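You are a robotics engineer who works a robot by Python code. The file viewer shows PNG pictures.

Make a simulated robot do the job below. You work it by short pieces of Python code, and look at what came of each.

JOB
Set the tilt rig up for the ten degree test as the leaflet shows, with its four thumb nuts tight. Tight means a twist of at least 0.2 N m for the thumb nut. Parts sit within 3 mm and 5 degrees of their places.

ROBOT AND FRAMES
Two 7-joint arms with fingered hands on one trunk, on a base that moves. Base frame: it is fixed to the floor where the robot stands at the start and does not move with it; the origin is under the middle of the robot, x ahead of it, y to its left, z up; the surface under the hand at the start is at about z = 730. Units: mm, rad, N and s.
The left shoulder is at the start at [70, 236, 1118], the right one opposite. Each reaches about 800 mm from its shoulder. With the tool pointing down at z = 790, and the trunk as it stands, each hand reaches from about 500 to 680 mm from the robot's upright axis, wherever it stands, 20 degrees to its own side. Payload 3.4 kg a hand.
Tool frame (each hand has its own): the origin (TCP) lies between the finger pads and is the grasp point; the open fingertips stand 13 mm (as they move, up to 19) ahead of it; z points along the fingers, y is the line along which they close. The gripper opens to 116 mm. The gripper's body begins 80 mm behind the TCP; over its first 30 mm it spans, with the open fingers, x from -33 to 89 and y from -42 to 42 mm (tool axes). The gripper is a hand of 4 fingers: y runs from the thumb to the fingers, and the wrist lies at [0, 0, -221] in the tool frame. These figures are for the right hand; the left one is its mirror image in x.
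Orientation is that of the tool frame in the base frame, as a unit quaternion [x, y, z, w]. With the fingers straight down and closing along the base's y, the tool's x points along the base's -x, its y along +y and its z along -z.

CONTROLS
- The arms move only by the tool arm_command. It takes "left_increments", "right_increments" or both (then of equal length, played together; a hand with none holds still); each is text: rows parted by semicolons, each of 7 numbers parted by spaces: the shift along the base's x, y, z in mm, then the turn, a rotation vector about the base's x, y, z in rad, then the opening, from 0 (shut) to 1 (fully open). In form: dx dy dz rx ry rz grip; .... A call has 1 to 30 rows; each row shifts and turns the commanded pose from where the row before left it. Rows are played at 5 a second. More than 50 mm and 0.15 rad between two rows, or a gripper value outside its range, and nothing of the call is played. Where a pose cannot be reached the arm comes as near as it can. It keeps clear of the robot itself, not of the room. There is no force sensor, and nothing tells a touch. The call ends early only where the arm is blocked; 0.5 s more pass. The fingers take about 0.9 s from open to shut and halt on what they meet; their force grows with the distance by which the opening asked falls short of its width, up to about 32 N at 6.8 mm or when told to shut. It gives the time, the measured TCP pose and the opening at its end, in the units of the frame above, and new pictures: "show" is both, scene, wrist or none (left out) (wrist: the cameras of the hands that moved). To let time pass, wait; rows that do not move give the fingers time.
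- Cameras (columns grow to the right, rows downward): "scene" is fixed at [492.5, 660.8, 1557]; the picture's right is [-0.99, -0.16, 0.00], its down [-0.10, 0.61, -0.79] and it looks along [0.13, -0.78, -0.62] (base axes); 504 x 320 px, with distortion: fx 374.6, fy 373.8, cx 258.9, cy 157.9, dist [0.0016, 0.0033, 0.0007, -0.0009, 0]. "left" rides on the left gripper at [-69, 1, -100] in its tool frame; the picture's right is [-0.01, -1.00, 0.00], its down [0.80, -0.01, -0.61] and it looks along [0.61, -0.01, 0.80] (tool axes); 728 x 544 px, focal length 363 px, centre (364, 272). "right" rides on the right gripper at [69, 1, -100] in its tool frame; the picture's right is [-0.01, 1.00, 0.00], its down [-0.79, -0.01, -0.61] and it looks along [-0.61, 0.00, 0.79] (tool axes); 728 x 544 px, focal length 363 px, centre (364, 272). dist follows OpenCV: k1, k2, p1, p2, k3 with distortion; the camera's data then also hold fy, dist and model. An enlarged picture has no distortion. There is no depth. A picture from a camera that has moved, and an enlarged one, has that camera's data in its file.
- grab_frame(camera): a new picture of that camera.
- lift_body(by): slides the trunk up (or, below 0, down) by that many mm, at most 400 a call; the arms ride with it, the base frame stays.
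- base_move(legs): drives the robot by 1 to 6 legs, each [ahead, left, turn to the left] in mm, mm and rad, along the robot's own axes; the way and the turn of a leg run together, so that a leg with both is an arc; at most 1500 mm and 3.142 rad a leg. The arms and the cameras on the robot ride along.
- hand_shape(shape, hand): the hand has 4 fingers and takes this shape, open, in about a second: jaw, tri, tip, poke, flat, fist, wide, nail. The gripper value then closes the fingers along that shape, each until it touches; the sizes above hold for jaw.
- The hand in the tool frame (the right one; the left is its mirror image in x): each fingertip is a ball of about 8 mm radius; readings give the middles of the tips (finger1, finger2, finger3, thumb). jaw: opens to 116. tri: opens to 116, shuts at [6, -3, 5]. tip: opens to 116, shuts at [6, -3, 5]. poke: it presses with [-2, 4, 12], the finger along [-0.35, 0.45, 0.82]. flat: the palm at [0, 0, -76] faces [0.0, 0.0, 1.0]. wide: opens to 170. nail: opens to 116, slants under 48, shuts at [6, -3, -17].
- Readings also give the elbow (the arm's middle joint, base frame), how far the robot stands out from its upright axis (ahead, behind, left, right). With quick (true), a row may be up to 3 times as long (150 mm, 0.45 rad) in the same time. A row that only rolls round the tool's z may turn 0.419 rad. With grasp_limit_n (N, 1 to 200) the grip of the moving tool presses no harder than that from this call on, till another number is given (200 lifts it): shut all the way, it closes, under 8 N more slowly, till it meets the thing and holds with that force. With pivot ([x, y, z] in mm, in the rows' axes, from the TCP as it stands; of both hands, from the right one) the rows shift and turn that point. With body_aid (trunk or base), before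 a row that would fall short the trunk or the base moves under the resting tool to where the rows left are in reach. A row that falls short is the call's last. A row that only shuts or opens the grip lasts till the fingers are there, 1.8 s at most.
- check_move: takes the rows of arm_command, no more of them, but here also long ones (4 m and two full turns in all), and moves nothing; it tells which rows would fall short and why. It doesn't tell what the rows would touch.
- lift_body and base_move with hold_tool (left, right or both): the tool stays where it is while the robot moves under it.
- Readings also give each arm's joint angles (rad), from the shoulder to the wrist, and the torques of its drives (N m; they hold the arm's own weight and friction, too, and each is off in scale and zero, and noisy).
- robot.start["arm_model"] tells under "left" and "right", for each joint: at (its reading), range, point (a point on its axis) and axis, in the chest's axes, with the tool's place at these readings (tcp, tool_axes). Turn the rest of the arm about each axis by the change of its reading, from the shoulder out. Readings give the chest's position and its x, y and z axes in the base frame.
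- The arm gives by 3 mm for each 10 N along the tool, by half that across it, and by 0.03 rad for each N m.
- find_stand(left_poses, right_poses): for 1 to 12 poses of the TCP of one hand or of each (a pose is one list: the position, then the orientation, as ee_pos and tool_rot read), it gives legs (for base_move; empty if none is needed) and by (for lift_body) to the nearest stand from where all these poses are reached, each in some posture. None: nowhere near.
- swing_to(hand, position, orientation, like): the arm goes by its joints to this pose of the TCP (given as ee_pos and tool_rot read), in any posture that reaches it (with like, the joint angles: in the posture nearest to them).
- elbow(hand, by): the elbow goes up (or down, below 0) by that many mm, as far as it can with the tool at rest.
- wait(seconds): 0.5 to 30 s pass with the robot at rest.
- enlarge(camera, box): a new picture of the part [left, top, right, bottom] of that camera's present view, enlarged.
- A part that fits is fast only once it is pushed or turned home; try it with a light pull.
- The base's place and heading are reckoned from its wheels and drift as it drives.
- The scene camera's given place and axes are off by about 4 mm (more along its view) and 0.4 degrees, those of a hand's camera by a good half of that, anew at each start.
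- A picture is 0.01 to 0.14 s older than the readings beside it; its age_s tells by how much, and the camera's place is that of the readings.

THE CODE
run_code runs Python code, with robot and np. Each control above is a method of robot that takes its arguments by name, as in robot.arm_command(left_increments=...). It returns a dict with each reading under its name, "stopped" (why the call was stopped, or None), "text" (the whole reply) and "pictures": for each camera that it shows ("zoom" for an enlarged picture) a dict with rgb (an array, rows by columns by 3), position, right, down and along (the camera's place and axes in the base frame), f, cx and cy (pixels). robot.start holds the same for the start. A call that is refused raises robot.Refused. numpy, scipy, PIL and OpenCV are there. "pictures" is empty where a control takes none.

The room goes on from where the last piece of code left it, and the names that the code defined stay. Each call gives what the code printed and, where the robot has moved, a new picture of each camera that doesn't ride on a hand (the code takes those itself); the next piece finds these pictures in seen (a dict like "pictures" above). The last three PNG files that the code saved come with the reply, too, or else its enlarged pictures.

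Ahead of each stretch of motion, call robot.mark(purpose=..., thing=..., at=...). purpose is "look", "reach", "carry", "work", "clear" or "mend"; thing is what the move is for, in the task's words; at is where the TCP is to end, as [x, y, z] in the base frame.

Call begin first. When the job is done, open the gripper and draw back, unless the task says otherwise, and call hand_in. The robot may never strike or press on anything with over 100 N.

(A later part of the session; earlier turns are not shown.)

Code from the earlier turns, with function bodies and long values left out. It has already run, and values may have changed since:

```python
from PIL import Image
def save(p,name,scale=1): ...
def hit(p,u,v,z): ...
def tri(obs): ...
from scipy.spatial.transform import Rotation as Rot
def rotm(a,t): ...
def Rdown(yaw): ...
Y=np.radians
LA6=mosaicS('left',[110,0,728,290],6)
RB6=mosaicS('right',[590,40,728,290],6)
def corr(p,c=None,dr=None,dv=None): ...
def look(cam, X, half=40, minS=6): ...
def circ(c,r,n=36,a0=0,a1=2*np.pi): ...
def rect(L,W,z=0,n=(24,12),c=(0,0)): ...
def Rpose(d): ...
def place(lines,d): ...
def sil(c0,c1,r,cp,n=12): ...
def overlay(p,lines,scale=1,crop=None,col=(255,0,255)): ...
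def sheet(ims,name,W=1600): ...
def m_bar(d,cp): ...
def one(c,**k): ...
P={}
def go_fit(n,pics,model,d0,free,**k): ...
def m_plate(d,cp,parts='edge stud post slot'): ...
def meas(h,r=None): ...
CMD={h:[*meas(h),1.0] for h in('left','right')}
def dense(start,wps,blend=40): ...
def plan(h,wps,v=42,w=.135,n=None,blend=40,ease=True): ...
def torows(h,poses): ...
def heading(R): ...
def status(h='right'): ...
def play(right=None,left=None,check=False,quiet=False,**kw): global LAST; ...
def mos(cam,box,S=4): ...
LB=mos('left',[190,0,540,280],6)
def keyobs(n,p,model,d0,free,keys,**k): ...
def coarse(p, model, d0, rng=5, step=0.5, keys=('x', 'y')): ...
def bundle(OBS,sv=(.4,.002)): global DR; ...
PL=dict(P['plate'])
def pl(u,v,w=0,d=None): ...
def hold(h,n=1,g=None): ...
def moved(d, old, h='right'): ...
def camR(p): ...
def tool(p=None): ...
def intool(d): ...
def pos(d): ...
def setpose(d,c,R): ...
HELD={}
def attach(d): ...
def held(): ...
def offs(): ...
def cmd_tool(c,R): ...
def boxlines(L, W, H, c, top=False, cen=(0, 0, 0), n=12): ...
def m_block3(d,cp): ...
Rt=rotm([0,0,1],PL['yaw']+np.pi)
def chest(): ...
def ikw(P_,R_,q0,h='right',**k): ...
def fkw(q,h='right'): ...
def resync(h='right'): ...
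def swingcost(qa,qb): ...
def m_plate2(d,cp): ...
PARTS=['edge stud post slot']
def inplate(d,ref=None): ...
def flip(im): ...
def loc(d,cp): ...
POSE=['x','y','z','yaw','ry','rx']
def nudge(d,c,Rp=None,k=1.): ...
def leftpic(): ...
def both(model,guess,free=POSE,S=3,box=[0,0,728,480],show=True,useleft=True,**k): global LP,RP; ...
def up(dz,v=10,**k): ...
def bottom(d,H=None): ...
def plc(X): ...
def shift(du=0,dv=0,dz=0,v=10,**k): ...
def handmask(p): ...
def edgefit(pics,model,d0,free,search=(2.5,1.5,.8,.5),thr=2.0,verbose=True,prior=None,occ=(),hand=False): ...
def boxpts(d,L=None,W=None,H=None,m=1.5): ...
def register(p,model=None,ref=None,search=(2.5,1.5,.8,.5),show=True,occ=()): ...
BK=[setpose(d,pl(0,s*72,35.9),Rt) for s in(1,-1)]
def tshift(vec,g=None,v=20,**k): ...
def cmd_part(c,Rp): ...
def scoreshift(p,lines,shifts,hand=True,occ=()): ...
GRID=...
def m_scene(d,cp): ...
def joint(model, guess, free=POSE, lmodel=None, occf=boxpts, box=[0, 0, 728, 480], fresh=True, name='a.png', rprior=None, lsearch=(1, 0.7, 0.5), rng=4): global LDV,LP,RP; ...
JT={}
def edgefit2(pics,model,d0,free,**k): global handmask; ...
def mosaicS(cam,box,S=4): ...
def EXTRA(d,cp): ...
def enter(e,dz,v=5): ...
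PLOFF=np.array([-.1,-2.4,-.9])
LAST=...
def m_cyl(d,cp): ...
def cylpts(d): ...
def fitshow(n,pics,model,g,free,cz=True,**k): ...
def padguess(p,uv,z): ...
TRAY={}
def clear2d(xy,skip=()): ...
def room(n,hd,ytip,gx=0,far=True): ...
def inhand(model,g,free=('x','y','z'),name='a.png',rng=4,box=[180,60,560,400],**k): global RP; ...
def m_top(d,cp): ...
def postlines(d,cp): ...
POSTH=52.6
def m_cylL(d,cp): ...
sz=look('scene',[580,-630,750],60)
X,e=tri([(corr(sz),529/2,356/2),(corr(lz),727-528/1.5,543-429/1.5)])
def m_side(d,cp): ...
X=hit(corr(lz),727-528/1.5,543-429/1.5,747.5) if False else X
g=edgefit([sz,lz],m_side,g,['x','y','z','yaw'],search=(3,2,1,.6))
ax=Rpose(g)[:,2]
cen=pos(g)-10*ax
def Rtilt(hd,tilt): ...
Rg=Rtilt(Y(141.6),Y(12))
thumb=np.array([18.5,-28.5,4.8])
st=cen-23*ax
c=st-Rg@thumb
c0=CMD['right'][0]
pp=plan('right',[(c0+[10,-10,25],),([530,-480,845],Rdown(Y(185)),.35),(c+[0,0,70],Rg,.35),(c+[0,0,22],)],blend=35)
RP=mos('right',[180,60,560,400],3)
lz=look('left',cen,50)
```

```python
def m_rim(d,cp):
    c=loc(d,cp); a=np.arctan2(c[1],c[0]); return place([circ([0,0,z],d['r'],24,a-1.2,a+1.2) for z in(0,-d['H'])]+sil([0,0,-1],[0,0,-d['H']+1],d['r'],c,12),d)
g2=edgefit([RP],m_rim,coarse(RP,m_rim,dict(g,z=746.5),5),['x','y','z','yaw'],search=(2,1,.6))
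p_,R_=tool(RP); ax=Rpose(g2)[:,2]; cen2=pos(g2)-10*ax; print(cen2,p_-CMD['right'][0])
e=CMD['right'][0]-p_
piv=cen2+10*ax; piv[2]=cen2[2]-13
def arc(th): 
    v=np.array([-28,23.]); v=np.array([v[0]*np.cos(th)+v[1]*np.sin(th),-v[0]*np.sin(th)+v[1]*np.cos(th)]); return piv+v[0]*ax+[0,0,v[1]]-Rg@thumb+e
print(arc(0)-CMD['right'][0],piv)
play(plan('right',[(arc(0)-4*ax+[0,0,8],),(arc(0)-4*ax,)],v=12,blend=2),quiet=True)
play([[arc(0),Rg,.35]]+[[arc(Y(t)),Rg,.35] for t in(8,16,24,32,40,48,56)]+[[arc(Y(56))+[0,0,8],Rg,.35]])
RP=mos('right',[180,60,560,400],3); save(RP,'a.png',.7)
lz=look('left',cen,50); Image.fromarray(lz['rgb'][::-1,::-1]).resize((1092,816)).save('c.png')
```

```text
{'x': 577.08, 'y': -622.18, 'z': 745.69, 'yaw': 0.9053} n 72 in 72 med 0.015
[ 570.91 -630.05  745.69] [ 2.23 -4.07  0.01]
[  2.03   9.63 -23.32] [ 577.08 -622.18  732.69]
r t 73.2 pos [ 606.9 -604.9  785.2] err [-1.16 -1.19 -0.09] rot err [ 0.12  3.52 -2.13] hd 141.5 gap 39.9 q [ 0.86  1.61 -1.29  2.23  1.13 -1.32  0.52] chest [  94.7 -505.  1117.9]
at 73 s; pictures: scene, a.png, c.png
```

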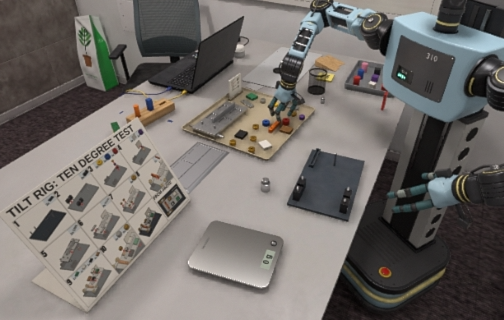

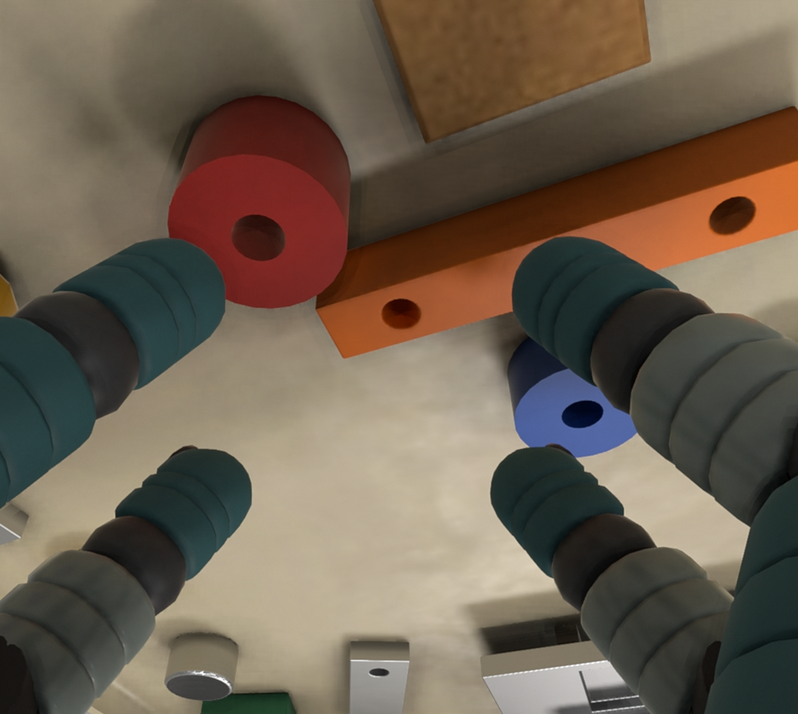

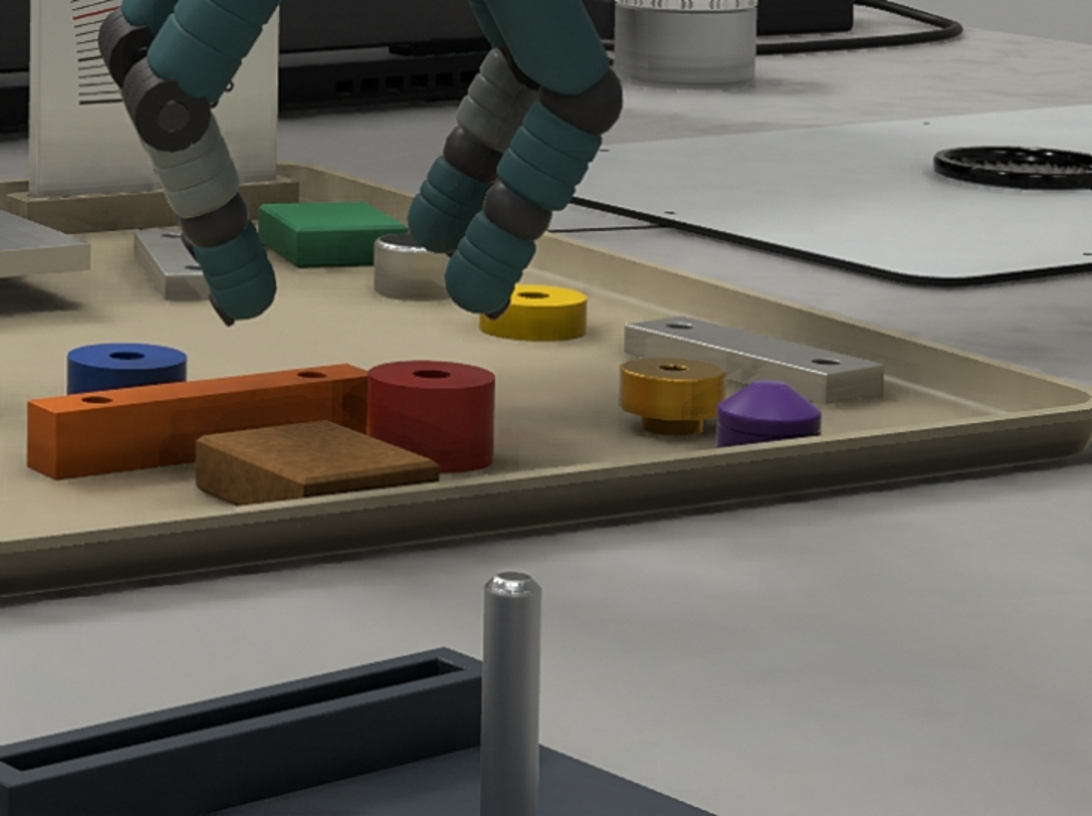

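```python
RP=mos('right',[100,0,640,420],3); ims=[]
g=dict(P['red'],x=587,y=-610,z=752.5,H=20,ry=0,rx=0,yaw=0)
fitshow('red',[RP],m_cyl,g,['x','y','z']); print(tool(RP)[0]-CMD['right'][0])
fitshow('orange',[RP],m_bar,P['orange'],['x','y','z','yaw'])
sheet(ims,'a.png')
def room2(n,hd,ytip):
    R=Rdown(Y(hd)); c=pos(P[n]); return [clear2d(c+R@[0,sy*ytip,0],(n,)) for sy in(1,-1)]
for h in range(110,290,10): print(h,[(round(a-8),b_) for a,b_ in room2('red',h,26)],[round(clear2d(pos(P['red'])+Rdown(Y(h))@[-38,sy*24,0],('red',))[0]-8) for sy in(1,-1)])
```

```text
red {'x': 587.13, 'y': -611.02, 'z': 752.35} n 104 in 103 med 0.030
[ 0.03 -0.02 -0.5 ]
orange {'x': 627.05, 'y': -575.82, 'z': 748.25, 'yaw': 1.2542} n 112 in 112 med 0.026
110 [(-8, 'orange'), (29, 'wall')] [10, 8]
120 [(-5, 'orange'), (32, 'wall')] [5, 12]
130 [(-2, 'orange'), (31, 'n4')] [3, 18]
140 [(2, 'orange'), (28, 'n4')] [2, 25]
150 [(1, 'cork'), (26, 'n4')] [0, 24]
160 [(-3, 'cork'), (26, 'n4')] [-3, 18]
170 [(-4, 'cork'), (23, 'orange')] [-8, 13]
180 [(-3, 'cork'), (20, 'orange')] [-13, 7]
190 [(-2, 'cork'), (17, 'orange')] [-10, 4]
200 [(1, 'cork'), (14, 'orange')] [-3, 3]
210 [(4, 'cork'), (10, 'orange')] [2, 1]
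220 [(7, 'cork'), (7, 'orange')] [-6, -1]
230 [(11, 'cork'), (3, 'orange')] [-14, -5]
240 [(16, 'cork'), (-2, 'orange')] [-21, -11]
250 [(20, 'cork'), (-6, 'orange')] [-18, -13]
260 [(23, 'wall'), (-11, 'orange')] [-13, -6]
270 [(24, 'wall'), (-13, 'orange')] [-8, 1]
280 [(26, 'wall'), (-11, 'orange')] [-1, -2]
at 73 s; pictures: a.png
```

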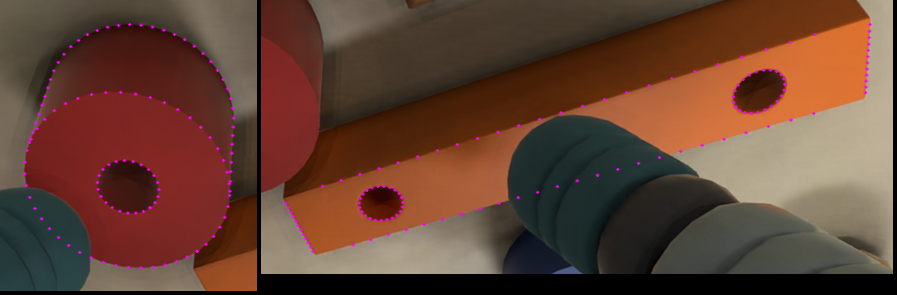

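```python
Rg=Rdown(Y(218)); g=P['red']
c=np.r_[pos(g)[:2],749.5]+Rg@[19,0,0]
play(plan('right',[(c+[0,0,32],Rg),(c+[0,0,19],)],v=25,blend=8))
g=inhand(m_cyl,g,box=[150,60,600,430])
```

```text
r t 76.1 pos [ 571.5 -624.1  768.3] err [-0.65 -1.38 -0.2 ] rot err [0.  0.  0.5] hd 218.0 gap 39.9 q [ 0.84  1.77 -1.37  2.24  1.33 -1.08 -1.  ] chest [  94.9 -505.1 1117.6] 
{'x': 587.2, 'y': -613.63, 'z': 752.11} n 112 in 107 med 0.033
in tool [-18.45   0.96  15.31] tips [[19.0, 27.9, 4.3], [-18.4, 27.6, 5.6], [-19.4, -28.0, 5.0], [19.1, -28.3, 4.7]]
at 76 s; pictures: scene, a.png
```

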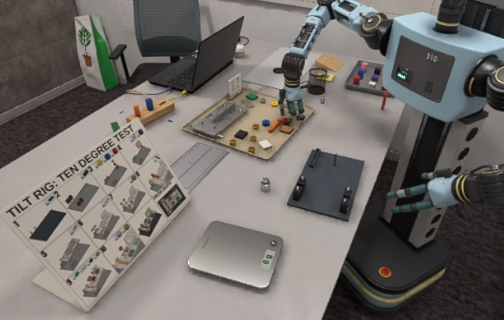

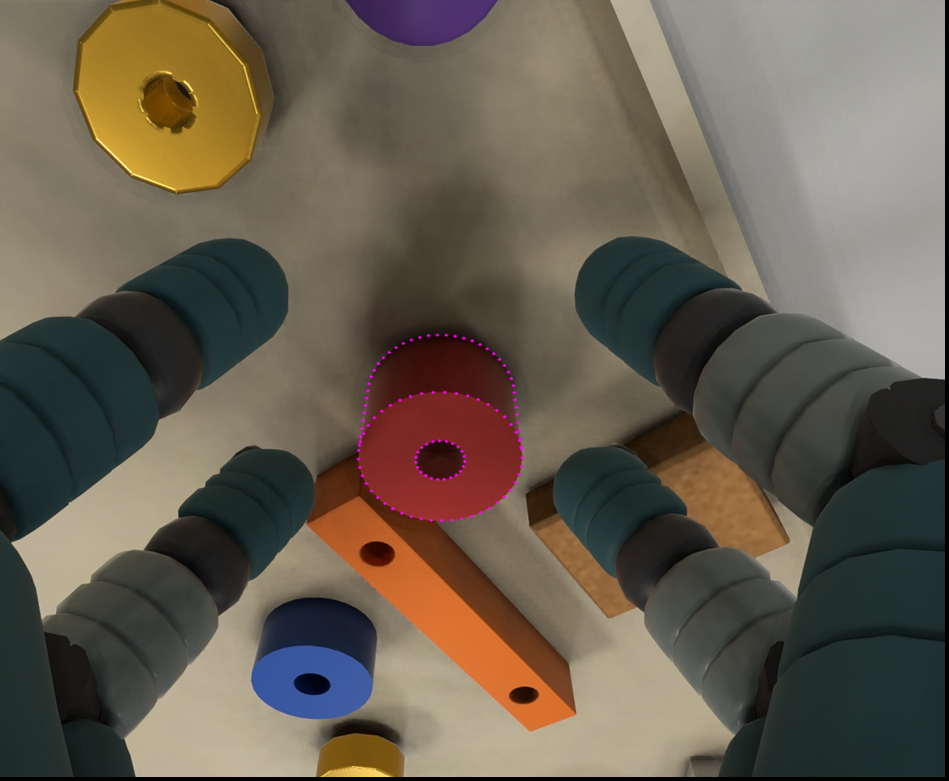

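```python
t=intool(g); tshift([t[0]+19,t[1],t[2]+4],v=10,quiet=True)
play(sum([hold('right',1,x) for x in(.30,.26,.22,.18)],[])+hold('right',1,.18),grasp_limit_n=10)
g=inhand(m_top,g,box=[150,60,600,430])
```

```text
r t 79.0 pos [ 572.8 -622.3  749.1] err [ 1.67  0.   -0.09] rot err [ 0.65 -1.89  0.5 ] hd 218.0 gap 23.1 q [ 0.81  1.72 -1.4   2.21  1.28 -1.04 -0.97] chest [  94.7 -505.1 1117.6] 
{'x': 586.61, 'y': -612.41, 'z': 753.25} n 84 in 84 med 0.031
in tool [-18.28  -0.64  -4.57] tips [[19.0, 5.8, 0.4], [-19.4, 18.3, 3.9], [-19.2, -20.0, 4.1], [18.9, -13.3, 1.3]]
at 79 s; pictures: scene, a.png
```

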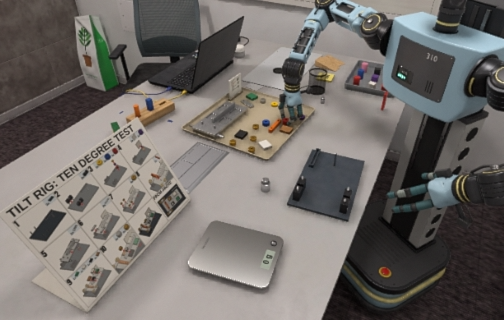

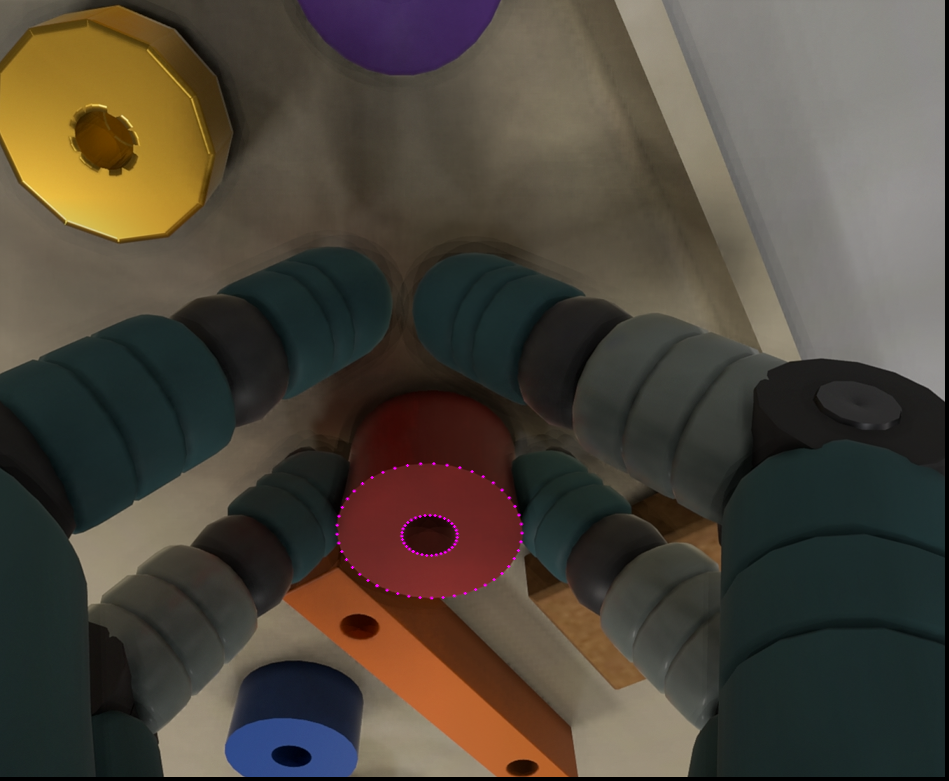

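```python
robot.mark(purpose='carry',thing='red spacer ring',at=list(pl(180,0,20)))
CMD['right'][2]=.14
play(plan('right',[(CMD['right'][0]+[0,0,32],None,.14)],v=8))
g=inhand(m_top,dict(g,z=g['z']+32),free=('x','y','z','rx','ry'),box=[150,60,600,430])
```

```text
r t 80.6 pos [ 571.8 -624.8  781.2] err [ 0.67 -2.5   0.01] rot err [ 0.65 -1.89  0.5 ] hd 218.0 gap 22.1 q [ 0.84  1.79 -1.34  2.26  1.36 -1.1  -1.01] chest [  94.6 -505.2 1117.6] 
{'x': 587.76, 'y': -614.7, 'z': 784.75, 'rx': 0.0069, 'ry': 0.0078} n 72 in 72 med 0.018
in tool [-18.42  -0.64  -4.42] tips [[19.0, 5.8, 0.4], [-19.4, 18.3, 3.9], [-19.2, -20.0, 4.1], [19.3, -11.9, 2.6]]
at 81 s; pictures: scene, a.png
```

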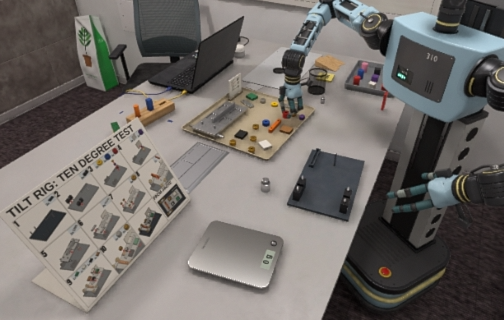

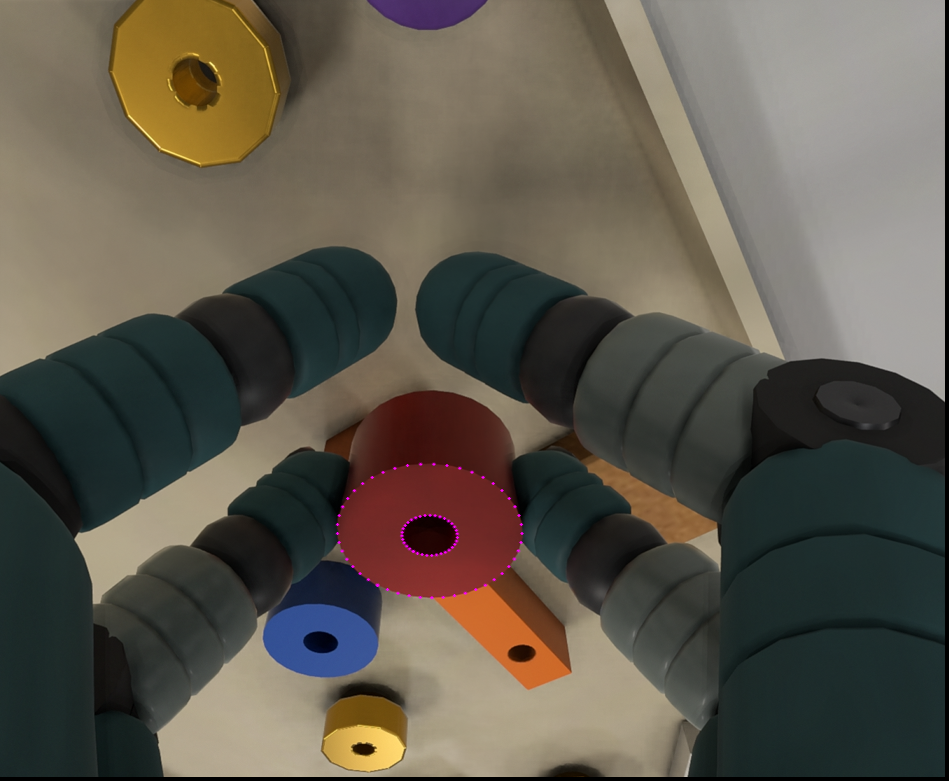

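```python
def grab(g):
    HELD.update(d=g,t=intool(g),R=CMD['right'][1].T@Rpose(g))
def guess(): return setpose(HELD['d'],CMD['right'][0]+CMD['right'][1]@HELD['t'],CMD['right'][1]@HELD['R'])
def guessraw():
    p_,R_=tool(); return setpose(HELD['d'],p_+R_@HELD['t'],R_@HELD['R'])
grab(g)
Rg=Rdown(Y(215))
c=pl(180,0,POSTH+20+4)+PLOFF-Rg@HELD['t']
c0=CMD['right'][0]
pp=plan('right',[(c0+[0,10,40],),([520,-490,840],Rdown(Y(217))),(c+[0,0,25],Rg),(c,Rg)],blend=35,v=35)
if play(pp,check=True): play(pp)
d=joint(m_top,guessraw(),free=['x','y','z','rx','ry'],rprior=dict(rx=.02,ry=.02),lmodel=m_cylL,occf=cylpts); print(plc(bottom(d)),LAST['right_fingertips'])
```

```text
13 rows: every row is in reach
right 
r t 84.1 pos [ 375.9 -375.   811.4] err [ 2.6  -0.5  -2.22] rot err [0.   0.   0.39] hd 215.0 gap 22.1 q [ 1.02  0.65 -1.39  2.29  1.13 -1.73  0.07] chest [  93.4 -505.1 1116.6] 
{'x': 392.08, 'y': -365.05, 'z': 816.48, 'rx': -0.0005, 'ry': 0.0145} n 84 in 83 med 0.022
reg left [-0.48 -0.75  1.6   0.95  2.89 -3.47]
{'x': 390.95, 'y': -363.55, 'z': 816.08, 'yaw': -0.0527, 'ry': 0.0135, 'rx': -0.0017} n 238 in 172 med 0.074
 shift [-1.13  1.5  -0.4 ] pose [181.06   2.35  73.74] [-1423.      13.55    -1.71]
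[181.13   2.09  53.75] [[19.0, 5.8, 0.4], [-19.4, 18.3, 3.9], [-19.2, -20.0, 4.1], [19.3, -11.9, 2.6]]
at 84 s; pictures: scene, a.png
```

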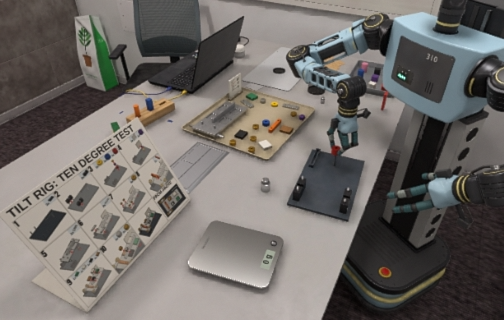

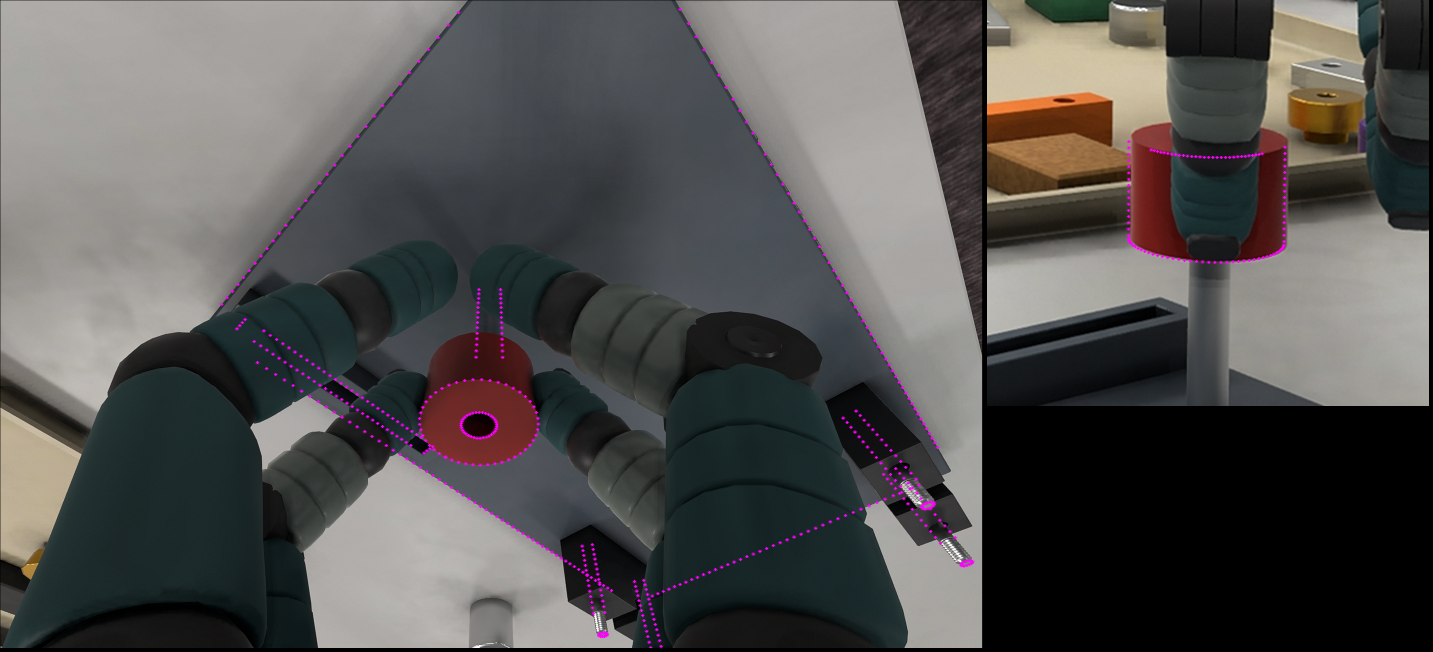

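```python
POST=np.array([180.0,-.1,0])
def ringjoint(**k): return joint(m_top,guessraw(),free=['x','y','z','rx','ry'],rprior=dict(rx=.02,ry=.02),lmodel=m_cylL,occf=cylpts,**k)
e=POST-plc(bottom(d)); shift(e[0],e[1],.3)
d=ringjoint(); print(plc(bottom(d)))
```

```text
r t 84.7 pos [ 372.8 -374.   812.8] err [ 1.43 -1.05 -1.12] rot err [0.   0.   0.39] hd 215.0 gap 22.1 q [ 1.02  0.64 -1.39  2.29  1.13 -1.73  0.07] chest [  93.3 -505.  1116.6] 
{'x': 389.45, 'y': -365.13, 'z': 816.98, 'rx': 0.0006, 'ry': 0.0136} n 84 in 84 med 0.021
reg left [-0.36 -0.92 -0.3  -2.63  2.14 -2.82]
{'x': 389.11, 'y': -362.9, 'z': 817.47, 'yaw': -0.0524, 'ry': 0.0129, 'rx': -0.001} n 239 in 211 med 0.070
 shift [-0.33  2.23  0.49] pose [180.78   0.43  75.13] [-1422.7     12.87    -1.  ]
[180.84   0.17  55.14]
at 85 s; pictures: scene, a.png
```

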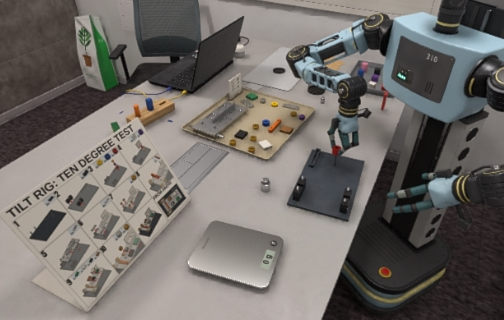

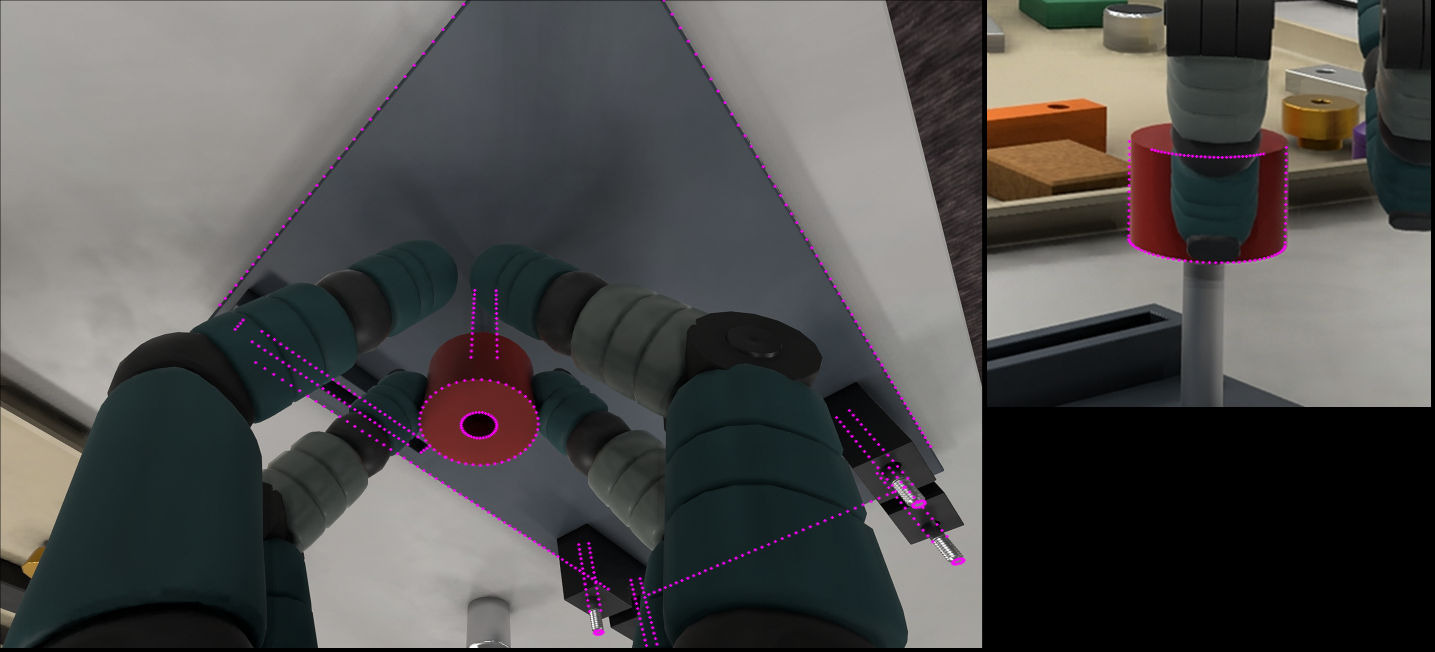

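```python
def m_more(d,cp):
    c=loc(d,cp); L=[]
    L+=boxlines(d['u1']-d['u0'],d['Wp'],d['T'],c,cen=((d['u1']+d['u0'])/2,0,0),n=12)[-2:] if c[2]<250 and c[1]<-150 else []
    L+=boxlines(d['soL'],d['soW'],d['sz'],c,cen=(d['su'],d['slv'],d['sz']),n=8)+rect(d['soL'],d['soW'],d['sz'],(24,5),(d['su'],d['slv']))
    return place(L,d)
def m_all0(d,cp): return m_plate(d,cp)+m_more(d,cp)
PL.update(T=12,soL=99,soW=15)
dd=edgefit([LB,LA6,RB6],m_all0,PL,['T','soL','soW'],thr=1,search=(1.5,1,.5)); PL.update({k:dd[k] for k in('T','soL','soW')})
def relp(dk,d): 
    T=Rpose(d)@Rpose(PL).T; return setpose(dk,pos(d)+T@(pos(dk)-pos(PL)),T@Rpose(dk))
PLACED=[]   # (model, pose)
def m_scene(d,cp):
    L=m_plate2(d,cp)+m_more(d,cp); rf=d.get('ref',d)
    for m,dk in PLACED: L+=m(dict(relp(dk,d),ref=relp(dk,rf)),cp)
    return L
def setcam(p,P_,R_):
    p.pop('dv',None); q=corr(p); p['dv']=np.r_[P_-q['position'],Rot.from_matrix(R_@camR(q).T).as_rotvec()]
def regleft(p,occ=(),show=False):
    global LPOSE
    setcam(p,*LPOSE)
    G2=np.array([[a,b_,c_] for a in np.arange(-3,3.01,.3) for b_ in np.arange(-3,3.01,.3) for c_ in (0,)])@camR(corr(p)).T
    s=G2[scoreshift(p,m_scene(PL,corr(p)['position']),G2,occ=occ).argmax()]
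    d=edgefit([p],m_scene,setpose(PL,pos(PL)+s,Rpose(PL)),POSE,search=(.8,.6,.5),thr=1,prior=dict(x=1,y=1,z=1,yaw=.002,rx=.002,ry=.002),verbose=show,occ=list(occ),hand=True)
    T=Rpose(PL)@Rpose(d).T; q=corr(p); LPOSE=(pos(PL)+T@(q['position']-pos(d)),T@camR(q)); setcam(p,*LPOSE)
    if show: print('left cam',LPOSE[0])
    return p
LPOSE=(corr(LB)['position'],camR(corr(LB)))
regleft(LB,show=True)
PARTS[0]='edge top post slot'
def m_plate(d,cp,parts='edge stud post slot'):
    c=loc(d,cp); L=[]
    if 'edge' in parts: L+=rect(d['u1']-d['u0'],d['Wp'],-.3,(60,40),((d['u1']+d['u0'])/2,0))
    for su in(-1,1):
        for sv in(-1,1):
            if 'stud' in parts: L+=sil([su*26,sv*d['sv'],4],[su*26,sv*d['sv'],42],d['sr'],c,14)
            if 'top' in parts: L+=sil([su*26,sv*d['sv'],38],[su*26,sv*d['sv'],50],d['sr'],c,10)
            if 'top' in parts or 'stud' in parts: L+=[circ([su*26,sv*d['sv'],d['sh']],d['st'],14)]
    if 'post' in parts: L+=sil([d['pu'],d['pv'],POSTV[0]],[d['pu'],d['pv'],POSTV[1]],d['pr'],c,24)
    if 'slot' in parts: L+=rect(d['sL'],d['sW'],d['sz'],(30,4),(d['su'],d['slv']))
    return place(L,d)
POSTV=[3,48]
regleft(LP,occ=[cylpts(d)],show=True)
for i in(0,1):
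    BK[i]=edgefit([LP],m_block3,setpose(BK[i],pl(0,(72,-72)[i],35.9),Rt),['x','y','yaw'],thr=1,search=(1.5,1,.5),prior=dict(x=.5,y=.5,yaw=.01)); print(inplate(BK[i]))
PLACED+=[(m_block3,BK[0]),(m_block3,BK[1])]
regleft(LP,occ=[cylpts(d)],show=True)
sheet([flip(overlay(LP,m_scene(PL,corr(LP)['position']),.9))],'b.png')
def joint(model,guess,free=POSE,lmodel=None,occf=boxpts,box=[0,0,728,480],fresh=True,name='a.png',rprior=None,lsearch=(1,.7,.5),rng=4,rhand=False,pri=None):
    global RP,LP
    lmodel=lmodel or model
    if fresh: RP=mos('right',box,3); LP=leftpic()
    RP.pop('dv',None)
    dr=edgefit([RP],model,coarse(RP,model,guess,rng),free,thr=1,search=(1.5,1,.7,.5),prior=rprior,hand=rhand)
    regleft(LP,occ=[occf(dr)])
    cr=corr(RP)['position']; cl=corr(LP)['position']
    sR=scoreshift(RP,m_scene(PL,cr),-GRID,occ=[occf(dr)]); sL=scoreshift(LP,lmodel(dr,cl),GRID)
    s=GRID[(sR+sL-.5*(GRID**2).sum(1)).argmax()]
    def mj(e,cp):
        if np.linalg.norm(cp-cr)>1: return lmodel(e,cp)
        T=Rpose(dr)@Rpose(e).T; rf=e.get('ref',e); T0=Rpose(dr)@Rpose(rf).T
        return [(l-pos(e))@T.T+pos(dr) for l in m_scene(PL,T0.T@(cp-pos(dr))+pos(rf))]
    RP['occ']=[occf(dr)]; LP['occ']=[]
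    d=edgefit2([RP,LP],mj,setpose(dr,pos(dr)+s,Rpose(dr)),POSE,thr=1,search=lsearch,prior=dict(x=2,y=2,z=2,yaw=.004,rx=.004,ry=.004))
    print(' shift',pos(d)-pos(dr),'pose',*inplate(d),'in tool',intool(dr))
    ims=[overlay(RP,model(dr,cr)+mj(d,cr),.45),flip(overlay(LP,lmodel(d,cl)+[l for l in m_scene(PL,cl) if np.linalg.norm(l.mean(0)-pos(d))<45],1.5,100))]
    sheet(ims,name,2200); JT.update(dr=dr,d=d)
    return d
d=ringjoint(fresh=False); print(plc(bottom(d)))
```

```text
{'T': 12.79, 'soL': 101.83, 'soW': 15.9} n 1252 in 957 med 0.089
{'x': 424.74, 'y': -185.68, 'z': 742.26, 'yaw': -1.7708, 'ry': -0.0002, 'rx': -0.0008} n 576 in 507 med 0.061
left cam [127.53  14.88 926.42]
{'x': 424.84, 'y': -186.38, 'z': 742.57, 'yaw': -1.7707, 'ry': 0.0012, 'rx': -0.0004} n 547 in 478 med 0.078
left cam [127.47  16.01 925.87]
{'x': 495.6, 'y': -200.13, 'yaw': 1.3635} n 213 in 188 med 0.083
(array([ 0.06, 72.36, 35.9 ]), array([-6.78,  0.  ,  0.  ]))
{'x': 353.55, 'y': -172.07, 'yaw': 1.3673} n 213 in 192 med 0.043
(array([  0.85, -72.43,  35.9 ]), array([-2.98,  0.  ,  0.  ]))
{'x': 424.79, 'y': -185.73, 'z': 742.28, 'yaw': -1.7712, 'ry': 0.0001, 'rx': 0.0002} n 972 in 850 med 0.068
left cam [127.44  16.13 925.98]
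{'x': 389.45, 'y': -365.13, 'z': 816.98, 'rx': 0.0006, 'ry': 0.0136} n 84 in 84 med 0.021
{'x': 389.03, 'y': -362.93, 'z': 817.3, 'yaw': -0.0529, 'ry': 0.0126, 'rx': -0.0004} n 607 in 485 med 0.100
 shift [-0.42  2.2   0.32] pose [180.83   0.35  74.97] [-1423.17    12.56    -0.37] in tool [-18.41  -0.57  -4.48]
[180.87   0.1   54.97]
at 85 s; pictures: b.png, a.png
```

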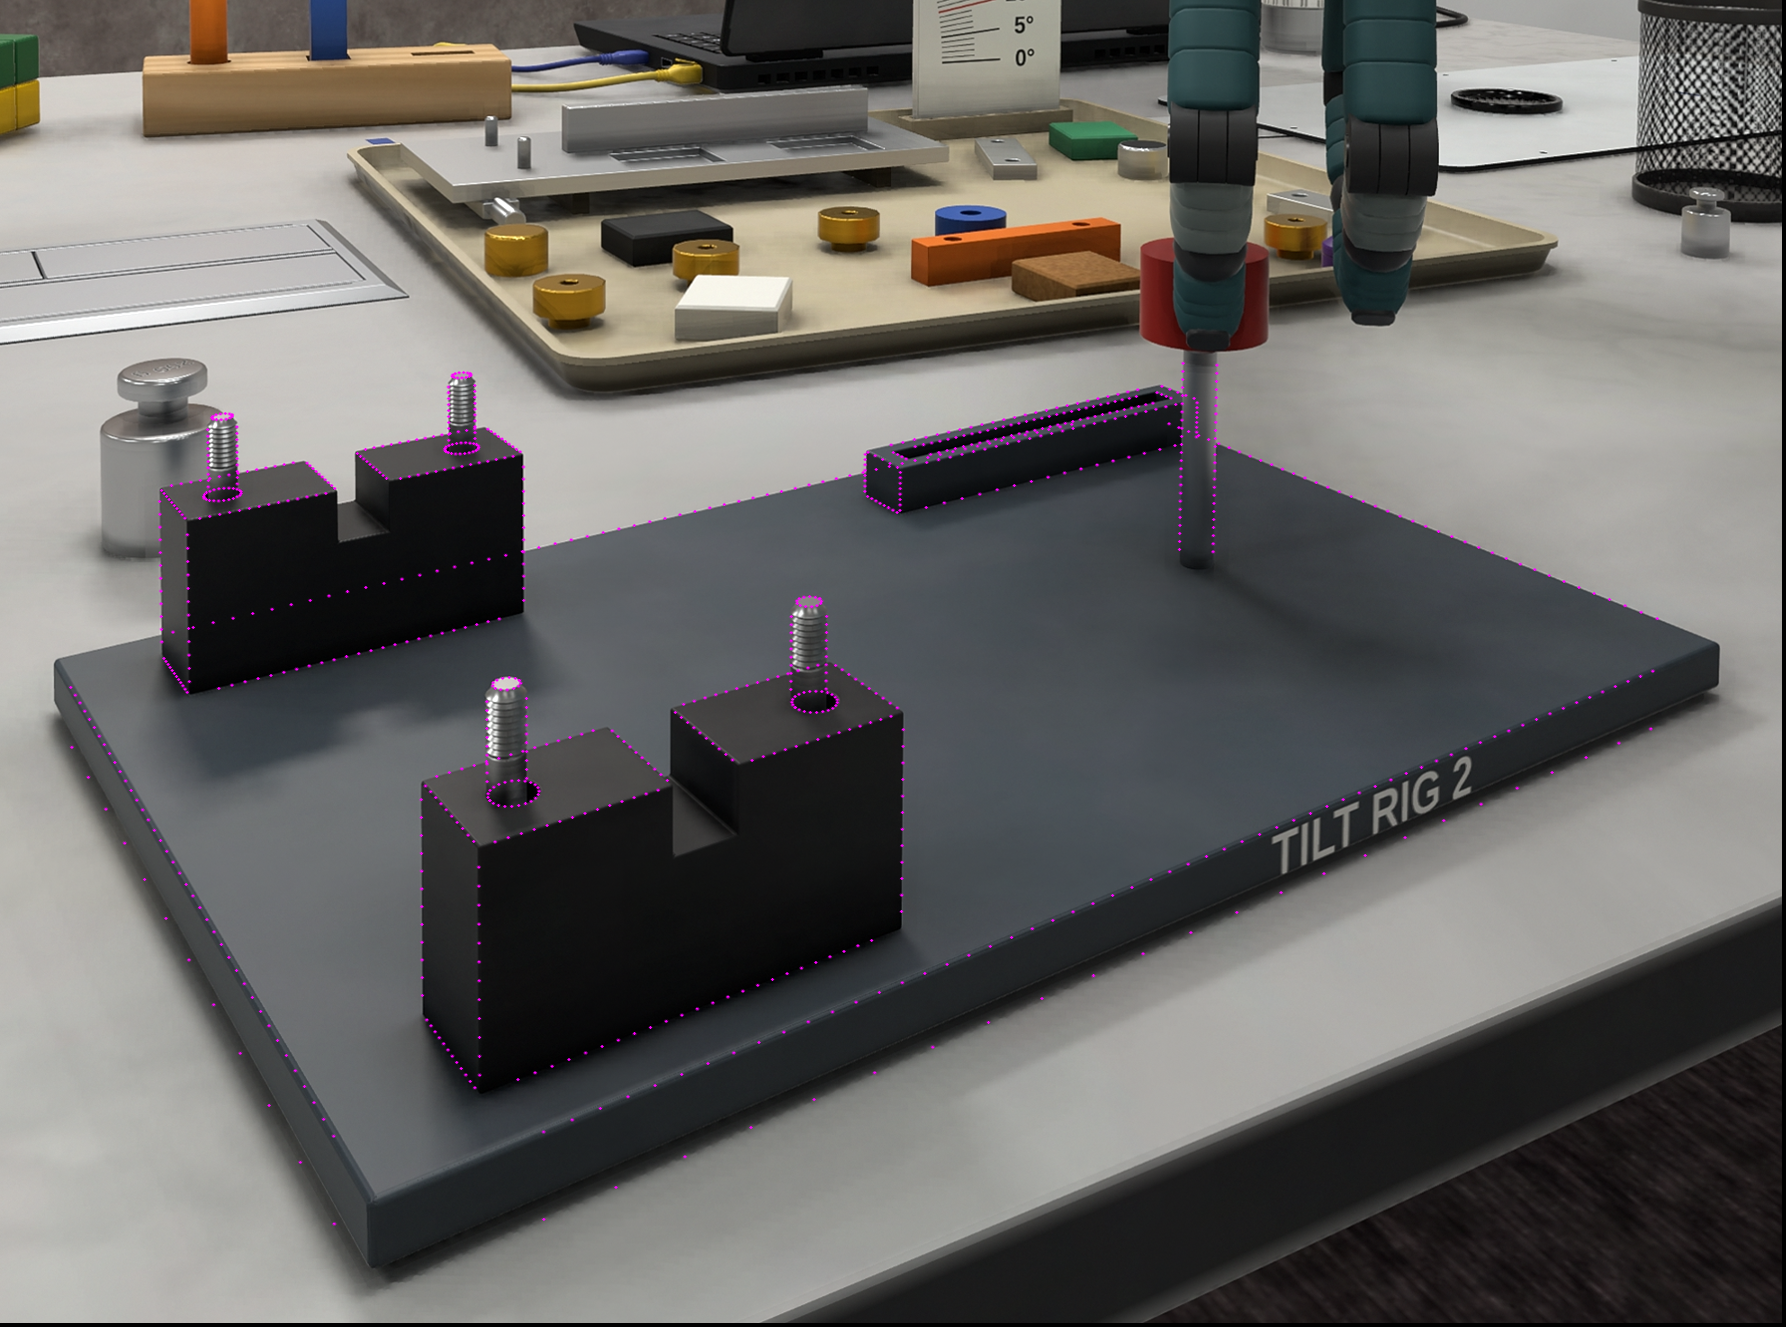

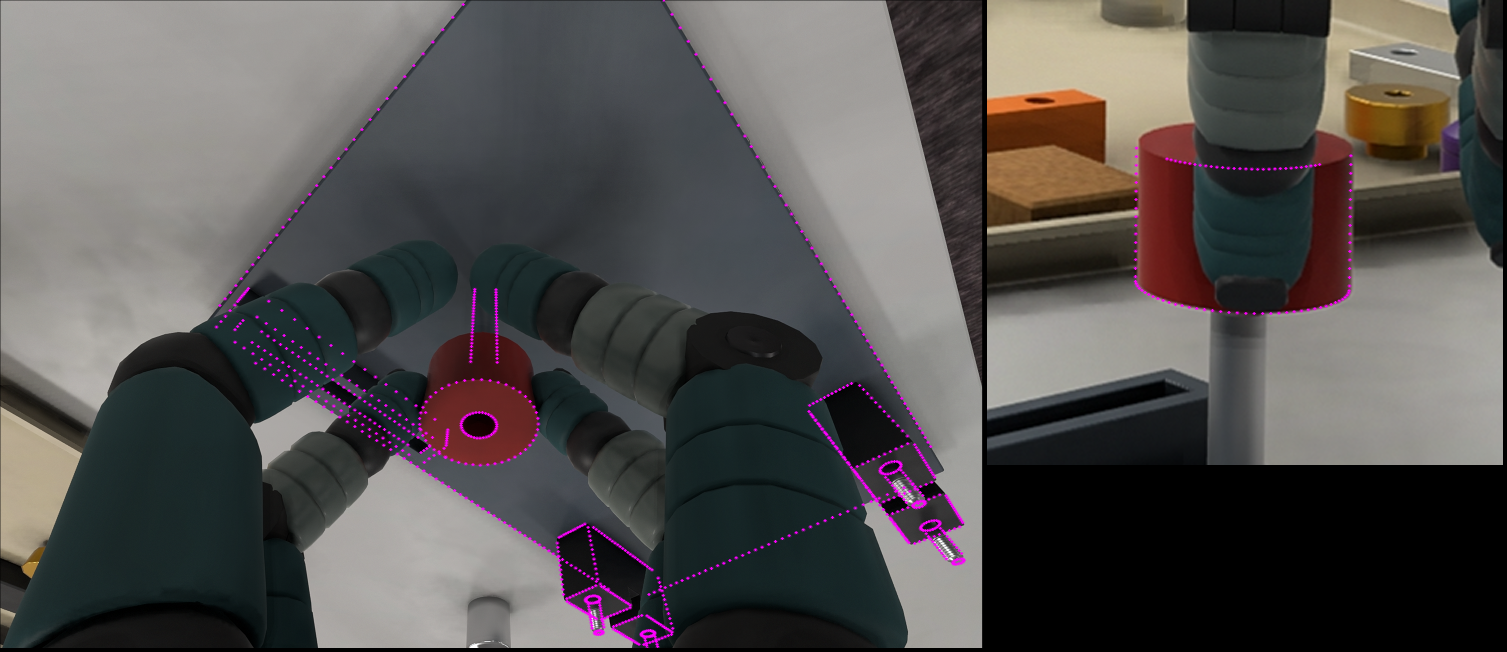

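```python
def m_more(d,cp):
    c=loc(d,cp)
    return place(boxlines(d['soL'],d['soW'],d['sz'],c,cen=(d['su'],d['slv'],d['sz']),n=8)+rect(d['soL'],d['soW'],d['sz'],(24,5),(d['su'],d['slv'])),d)
enter([-1.0,.05],6.5,v=3)
d=ringjoint(); print(plc(bottom(d)))
```

```text
r t 85.8 pos [ 373.2 -373.1  805.4] err [ 1.58 -1.12 -2.02] rot err [0.   0.   0.39] hd 215.0 gap 22.1 q [ 1.01  0.64 -1.4   2.28  1.11 -1.72  0.07] chest [  93.6 -505.1 1116.6] 
{'x': 388.16, 'y': -363.81, 'z': 810.41, 'rx': -0.0011, 'ry': 0.0054} n 84 in 83 med 0.016
{'x': 388.2, 'y': -361.92, 'z': 810.57, 'yaw': -0.0535, 'ry': 0.0024, 'rx': -0.0009} n 588 in 477 med 0.081
 shift [0.04 1.89 0.17] pose [180.    -0.67  68.24] [-1423.8      2.44    -0.92] in tool [-18.07  -0.58  -4.81]
[180.03  -0.71  48.24]
at 86 s; pictures: scene, a.png
```

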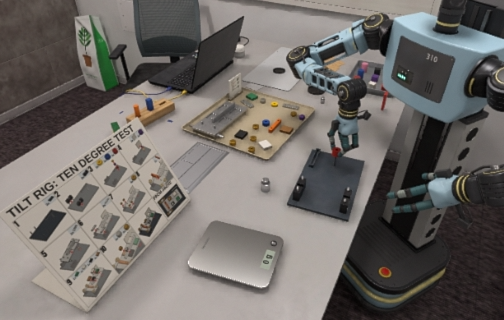

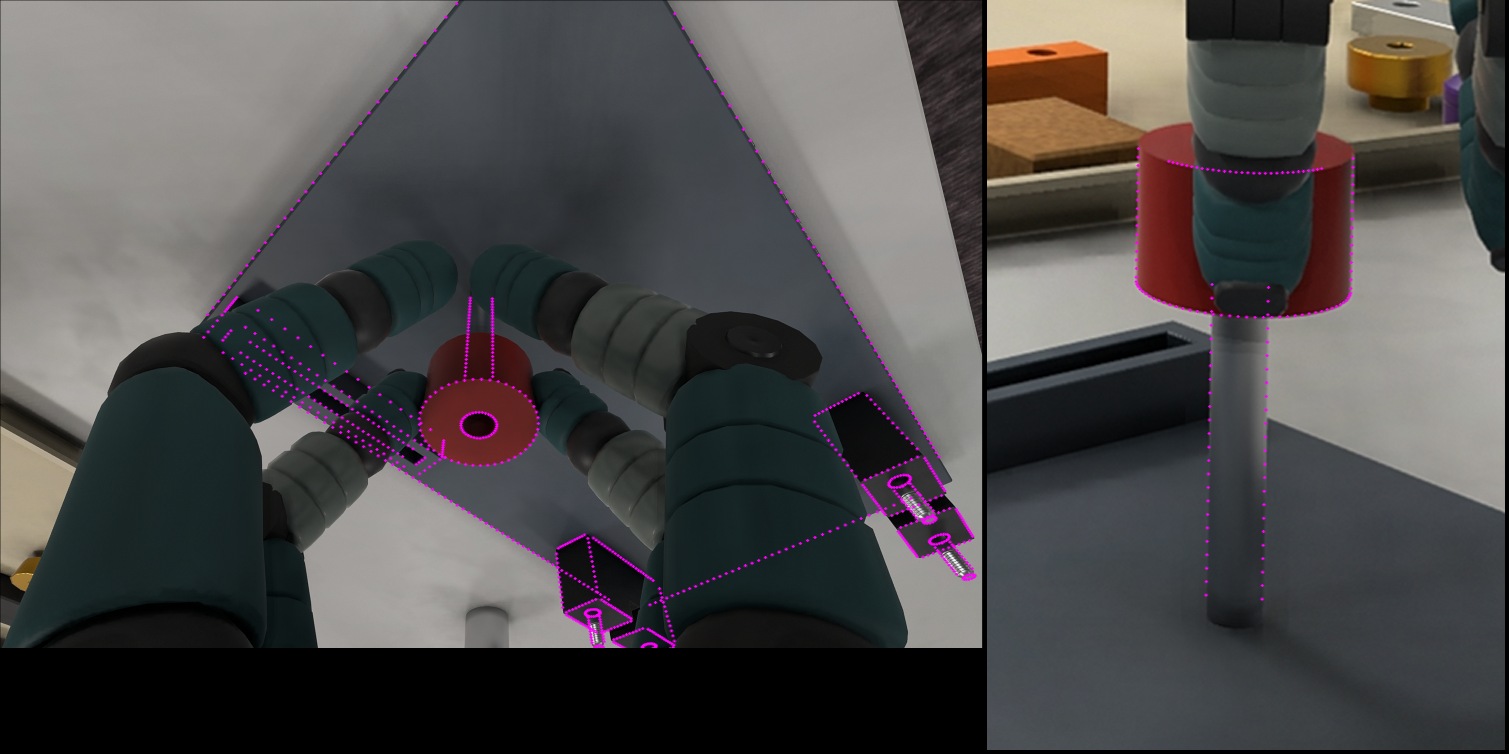

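```python
c0=CMD['right'][0]
play(plan('right',[(c0+Rpose(PL)@[-.1,.4,-10],),(c0+Rpose(PL)@[-.1,.4,-47.2],)],v=10,blend=3))
d=ringjoint(); print(plc(bottom(d)))
TRAY.pop('red')
def roomlist(n,ytip,pair=-1,rng=range(110,300,10),yo=None):
    for h in rng:
        R=Rdown(Y(h)); c=pos(P[n]); a=[clear2d(c+R@[0,sy*ytip,0],(n,)) for sy in(1,-1)]; b_=[clear2d(c+R@[-pair*38,sy*y_,0],(n,)) for sy in(1,-1) for y_ in(ytip,8)]
        print(h,'pinch',round(min(a)[0]-8),min(a)[1],'other',round(min(b_)[0]-8),min(b_)[1],end=' | ')
    print()
roomlist('blue',27,-1); roomlist('blue',27,1)
```

```text
r t 87.8 pos [ 375.1 -372.6  758.1] err [ 3.07 -0.63 -2.12] rot err [-0.6   1.91  0.39] hd 215.0 gap 22.1 q [ 0.94  0.65 -1.48  2.21  0.99 -1.62  0.03] chest [  93.3 -505.1 1116.6] 
{'x': 389.95, 'y': -363.57, 'z': 762.97, 'rx': -0.0, 'ry': 0.01} n 68 in 62 med 0.035
{'x': 388.93, 'y': -361.85, 'z': 763.47, 'yaw': -0.054, 'ry': 0.0075, 'rx': 0.0004} n 340 in 283 med 0.068
 shift [-1.02  1.72  0.5 ] pose [179.79   0.04  21.14] [-1424.3      7.46     0.41] in tool [-18.23  -0.54  -4.64]
[179.8   -0.11   1.14]
110 pinch 6 orange other -12 orange | 120 pinch 7 n1 other -10 orange | 130 pinch 4 n1 other -10 orange | 140 pinch 4 n1 other -11 orange | 150 pinch 5 n1 other -14 orange | 160 pinch 8 n1 other -12 orange | 170 pinch 11 n1 other -14 orange | 180 pinch 16 n1 other -12 orange | 190 pinch 14 orange other -11 orange | 200 pinch 10 orange other -10 orange | 210 pinch 7 orange other -11 orange | 220 pinch 4 orange other -14 orange | 230 pinch 2 orange other -12 orange | 240 pinch 1 orange other -7 orange | 250 pinch 0 orange other -1 orange | 260 pinch 0 orange other 6 orange | 270 pinch 1 orange other 13 orange | 280 pinch 3 orange other 22 orange | 290 pinch 6 orange other 30 orange | 
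110 pinch 6 orange other 30 orange | 120 pinch 7 n1 other 37 orange | 130 pinch 4 n1 other 31 n1 | 140 pinch 4 n1 other 23 n1 | 150 pinch 5 n1 other 15 n1 | 160 pinch 8 n1 other 7 n1 | 170 pinch 11 n1 other -1 n1 | 180 pinch 16 n1 other -9 n1 | 190 pinch 14 orange other -15 n1 | 200 pinch 10 orange other -13 n1 | 210 pinch 7 orange other -7 n1 | 220 pinch 4 orange other -8 n1 | 230 pinch 2 orange other -6 n1 | 240 pinch 1 orange other -8 n1 | 250 pinch 0 orange other -8 n1 | 260 pinch 0 orange other -15 n1 | 270 pinch 1 orange other -13 n1 | 280 pinch 3 orange other -15 orange | 290 pinch 6 orange other -12 orange |
at 88 s; pictures: scene, a.png
```

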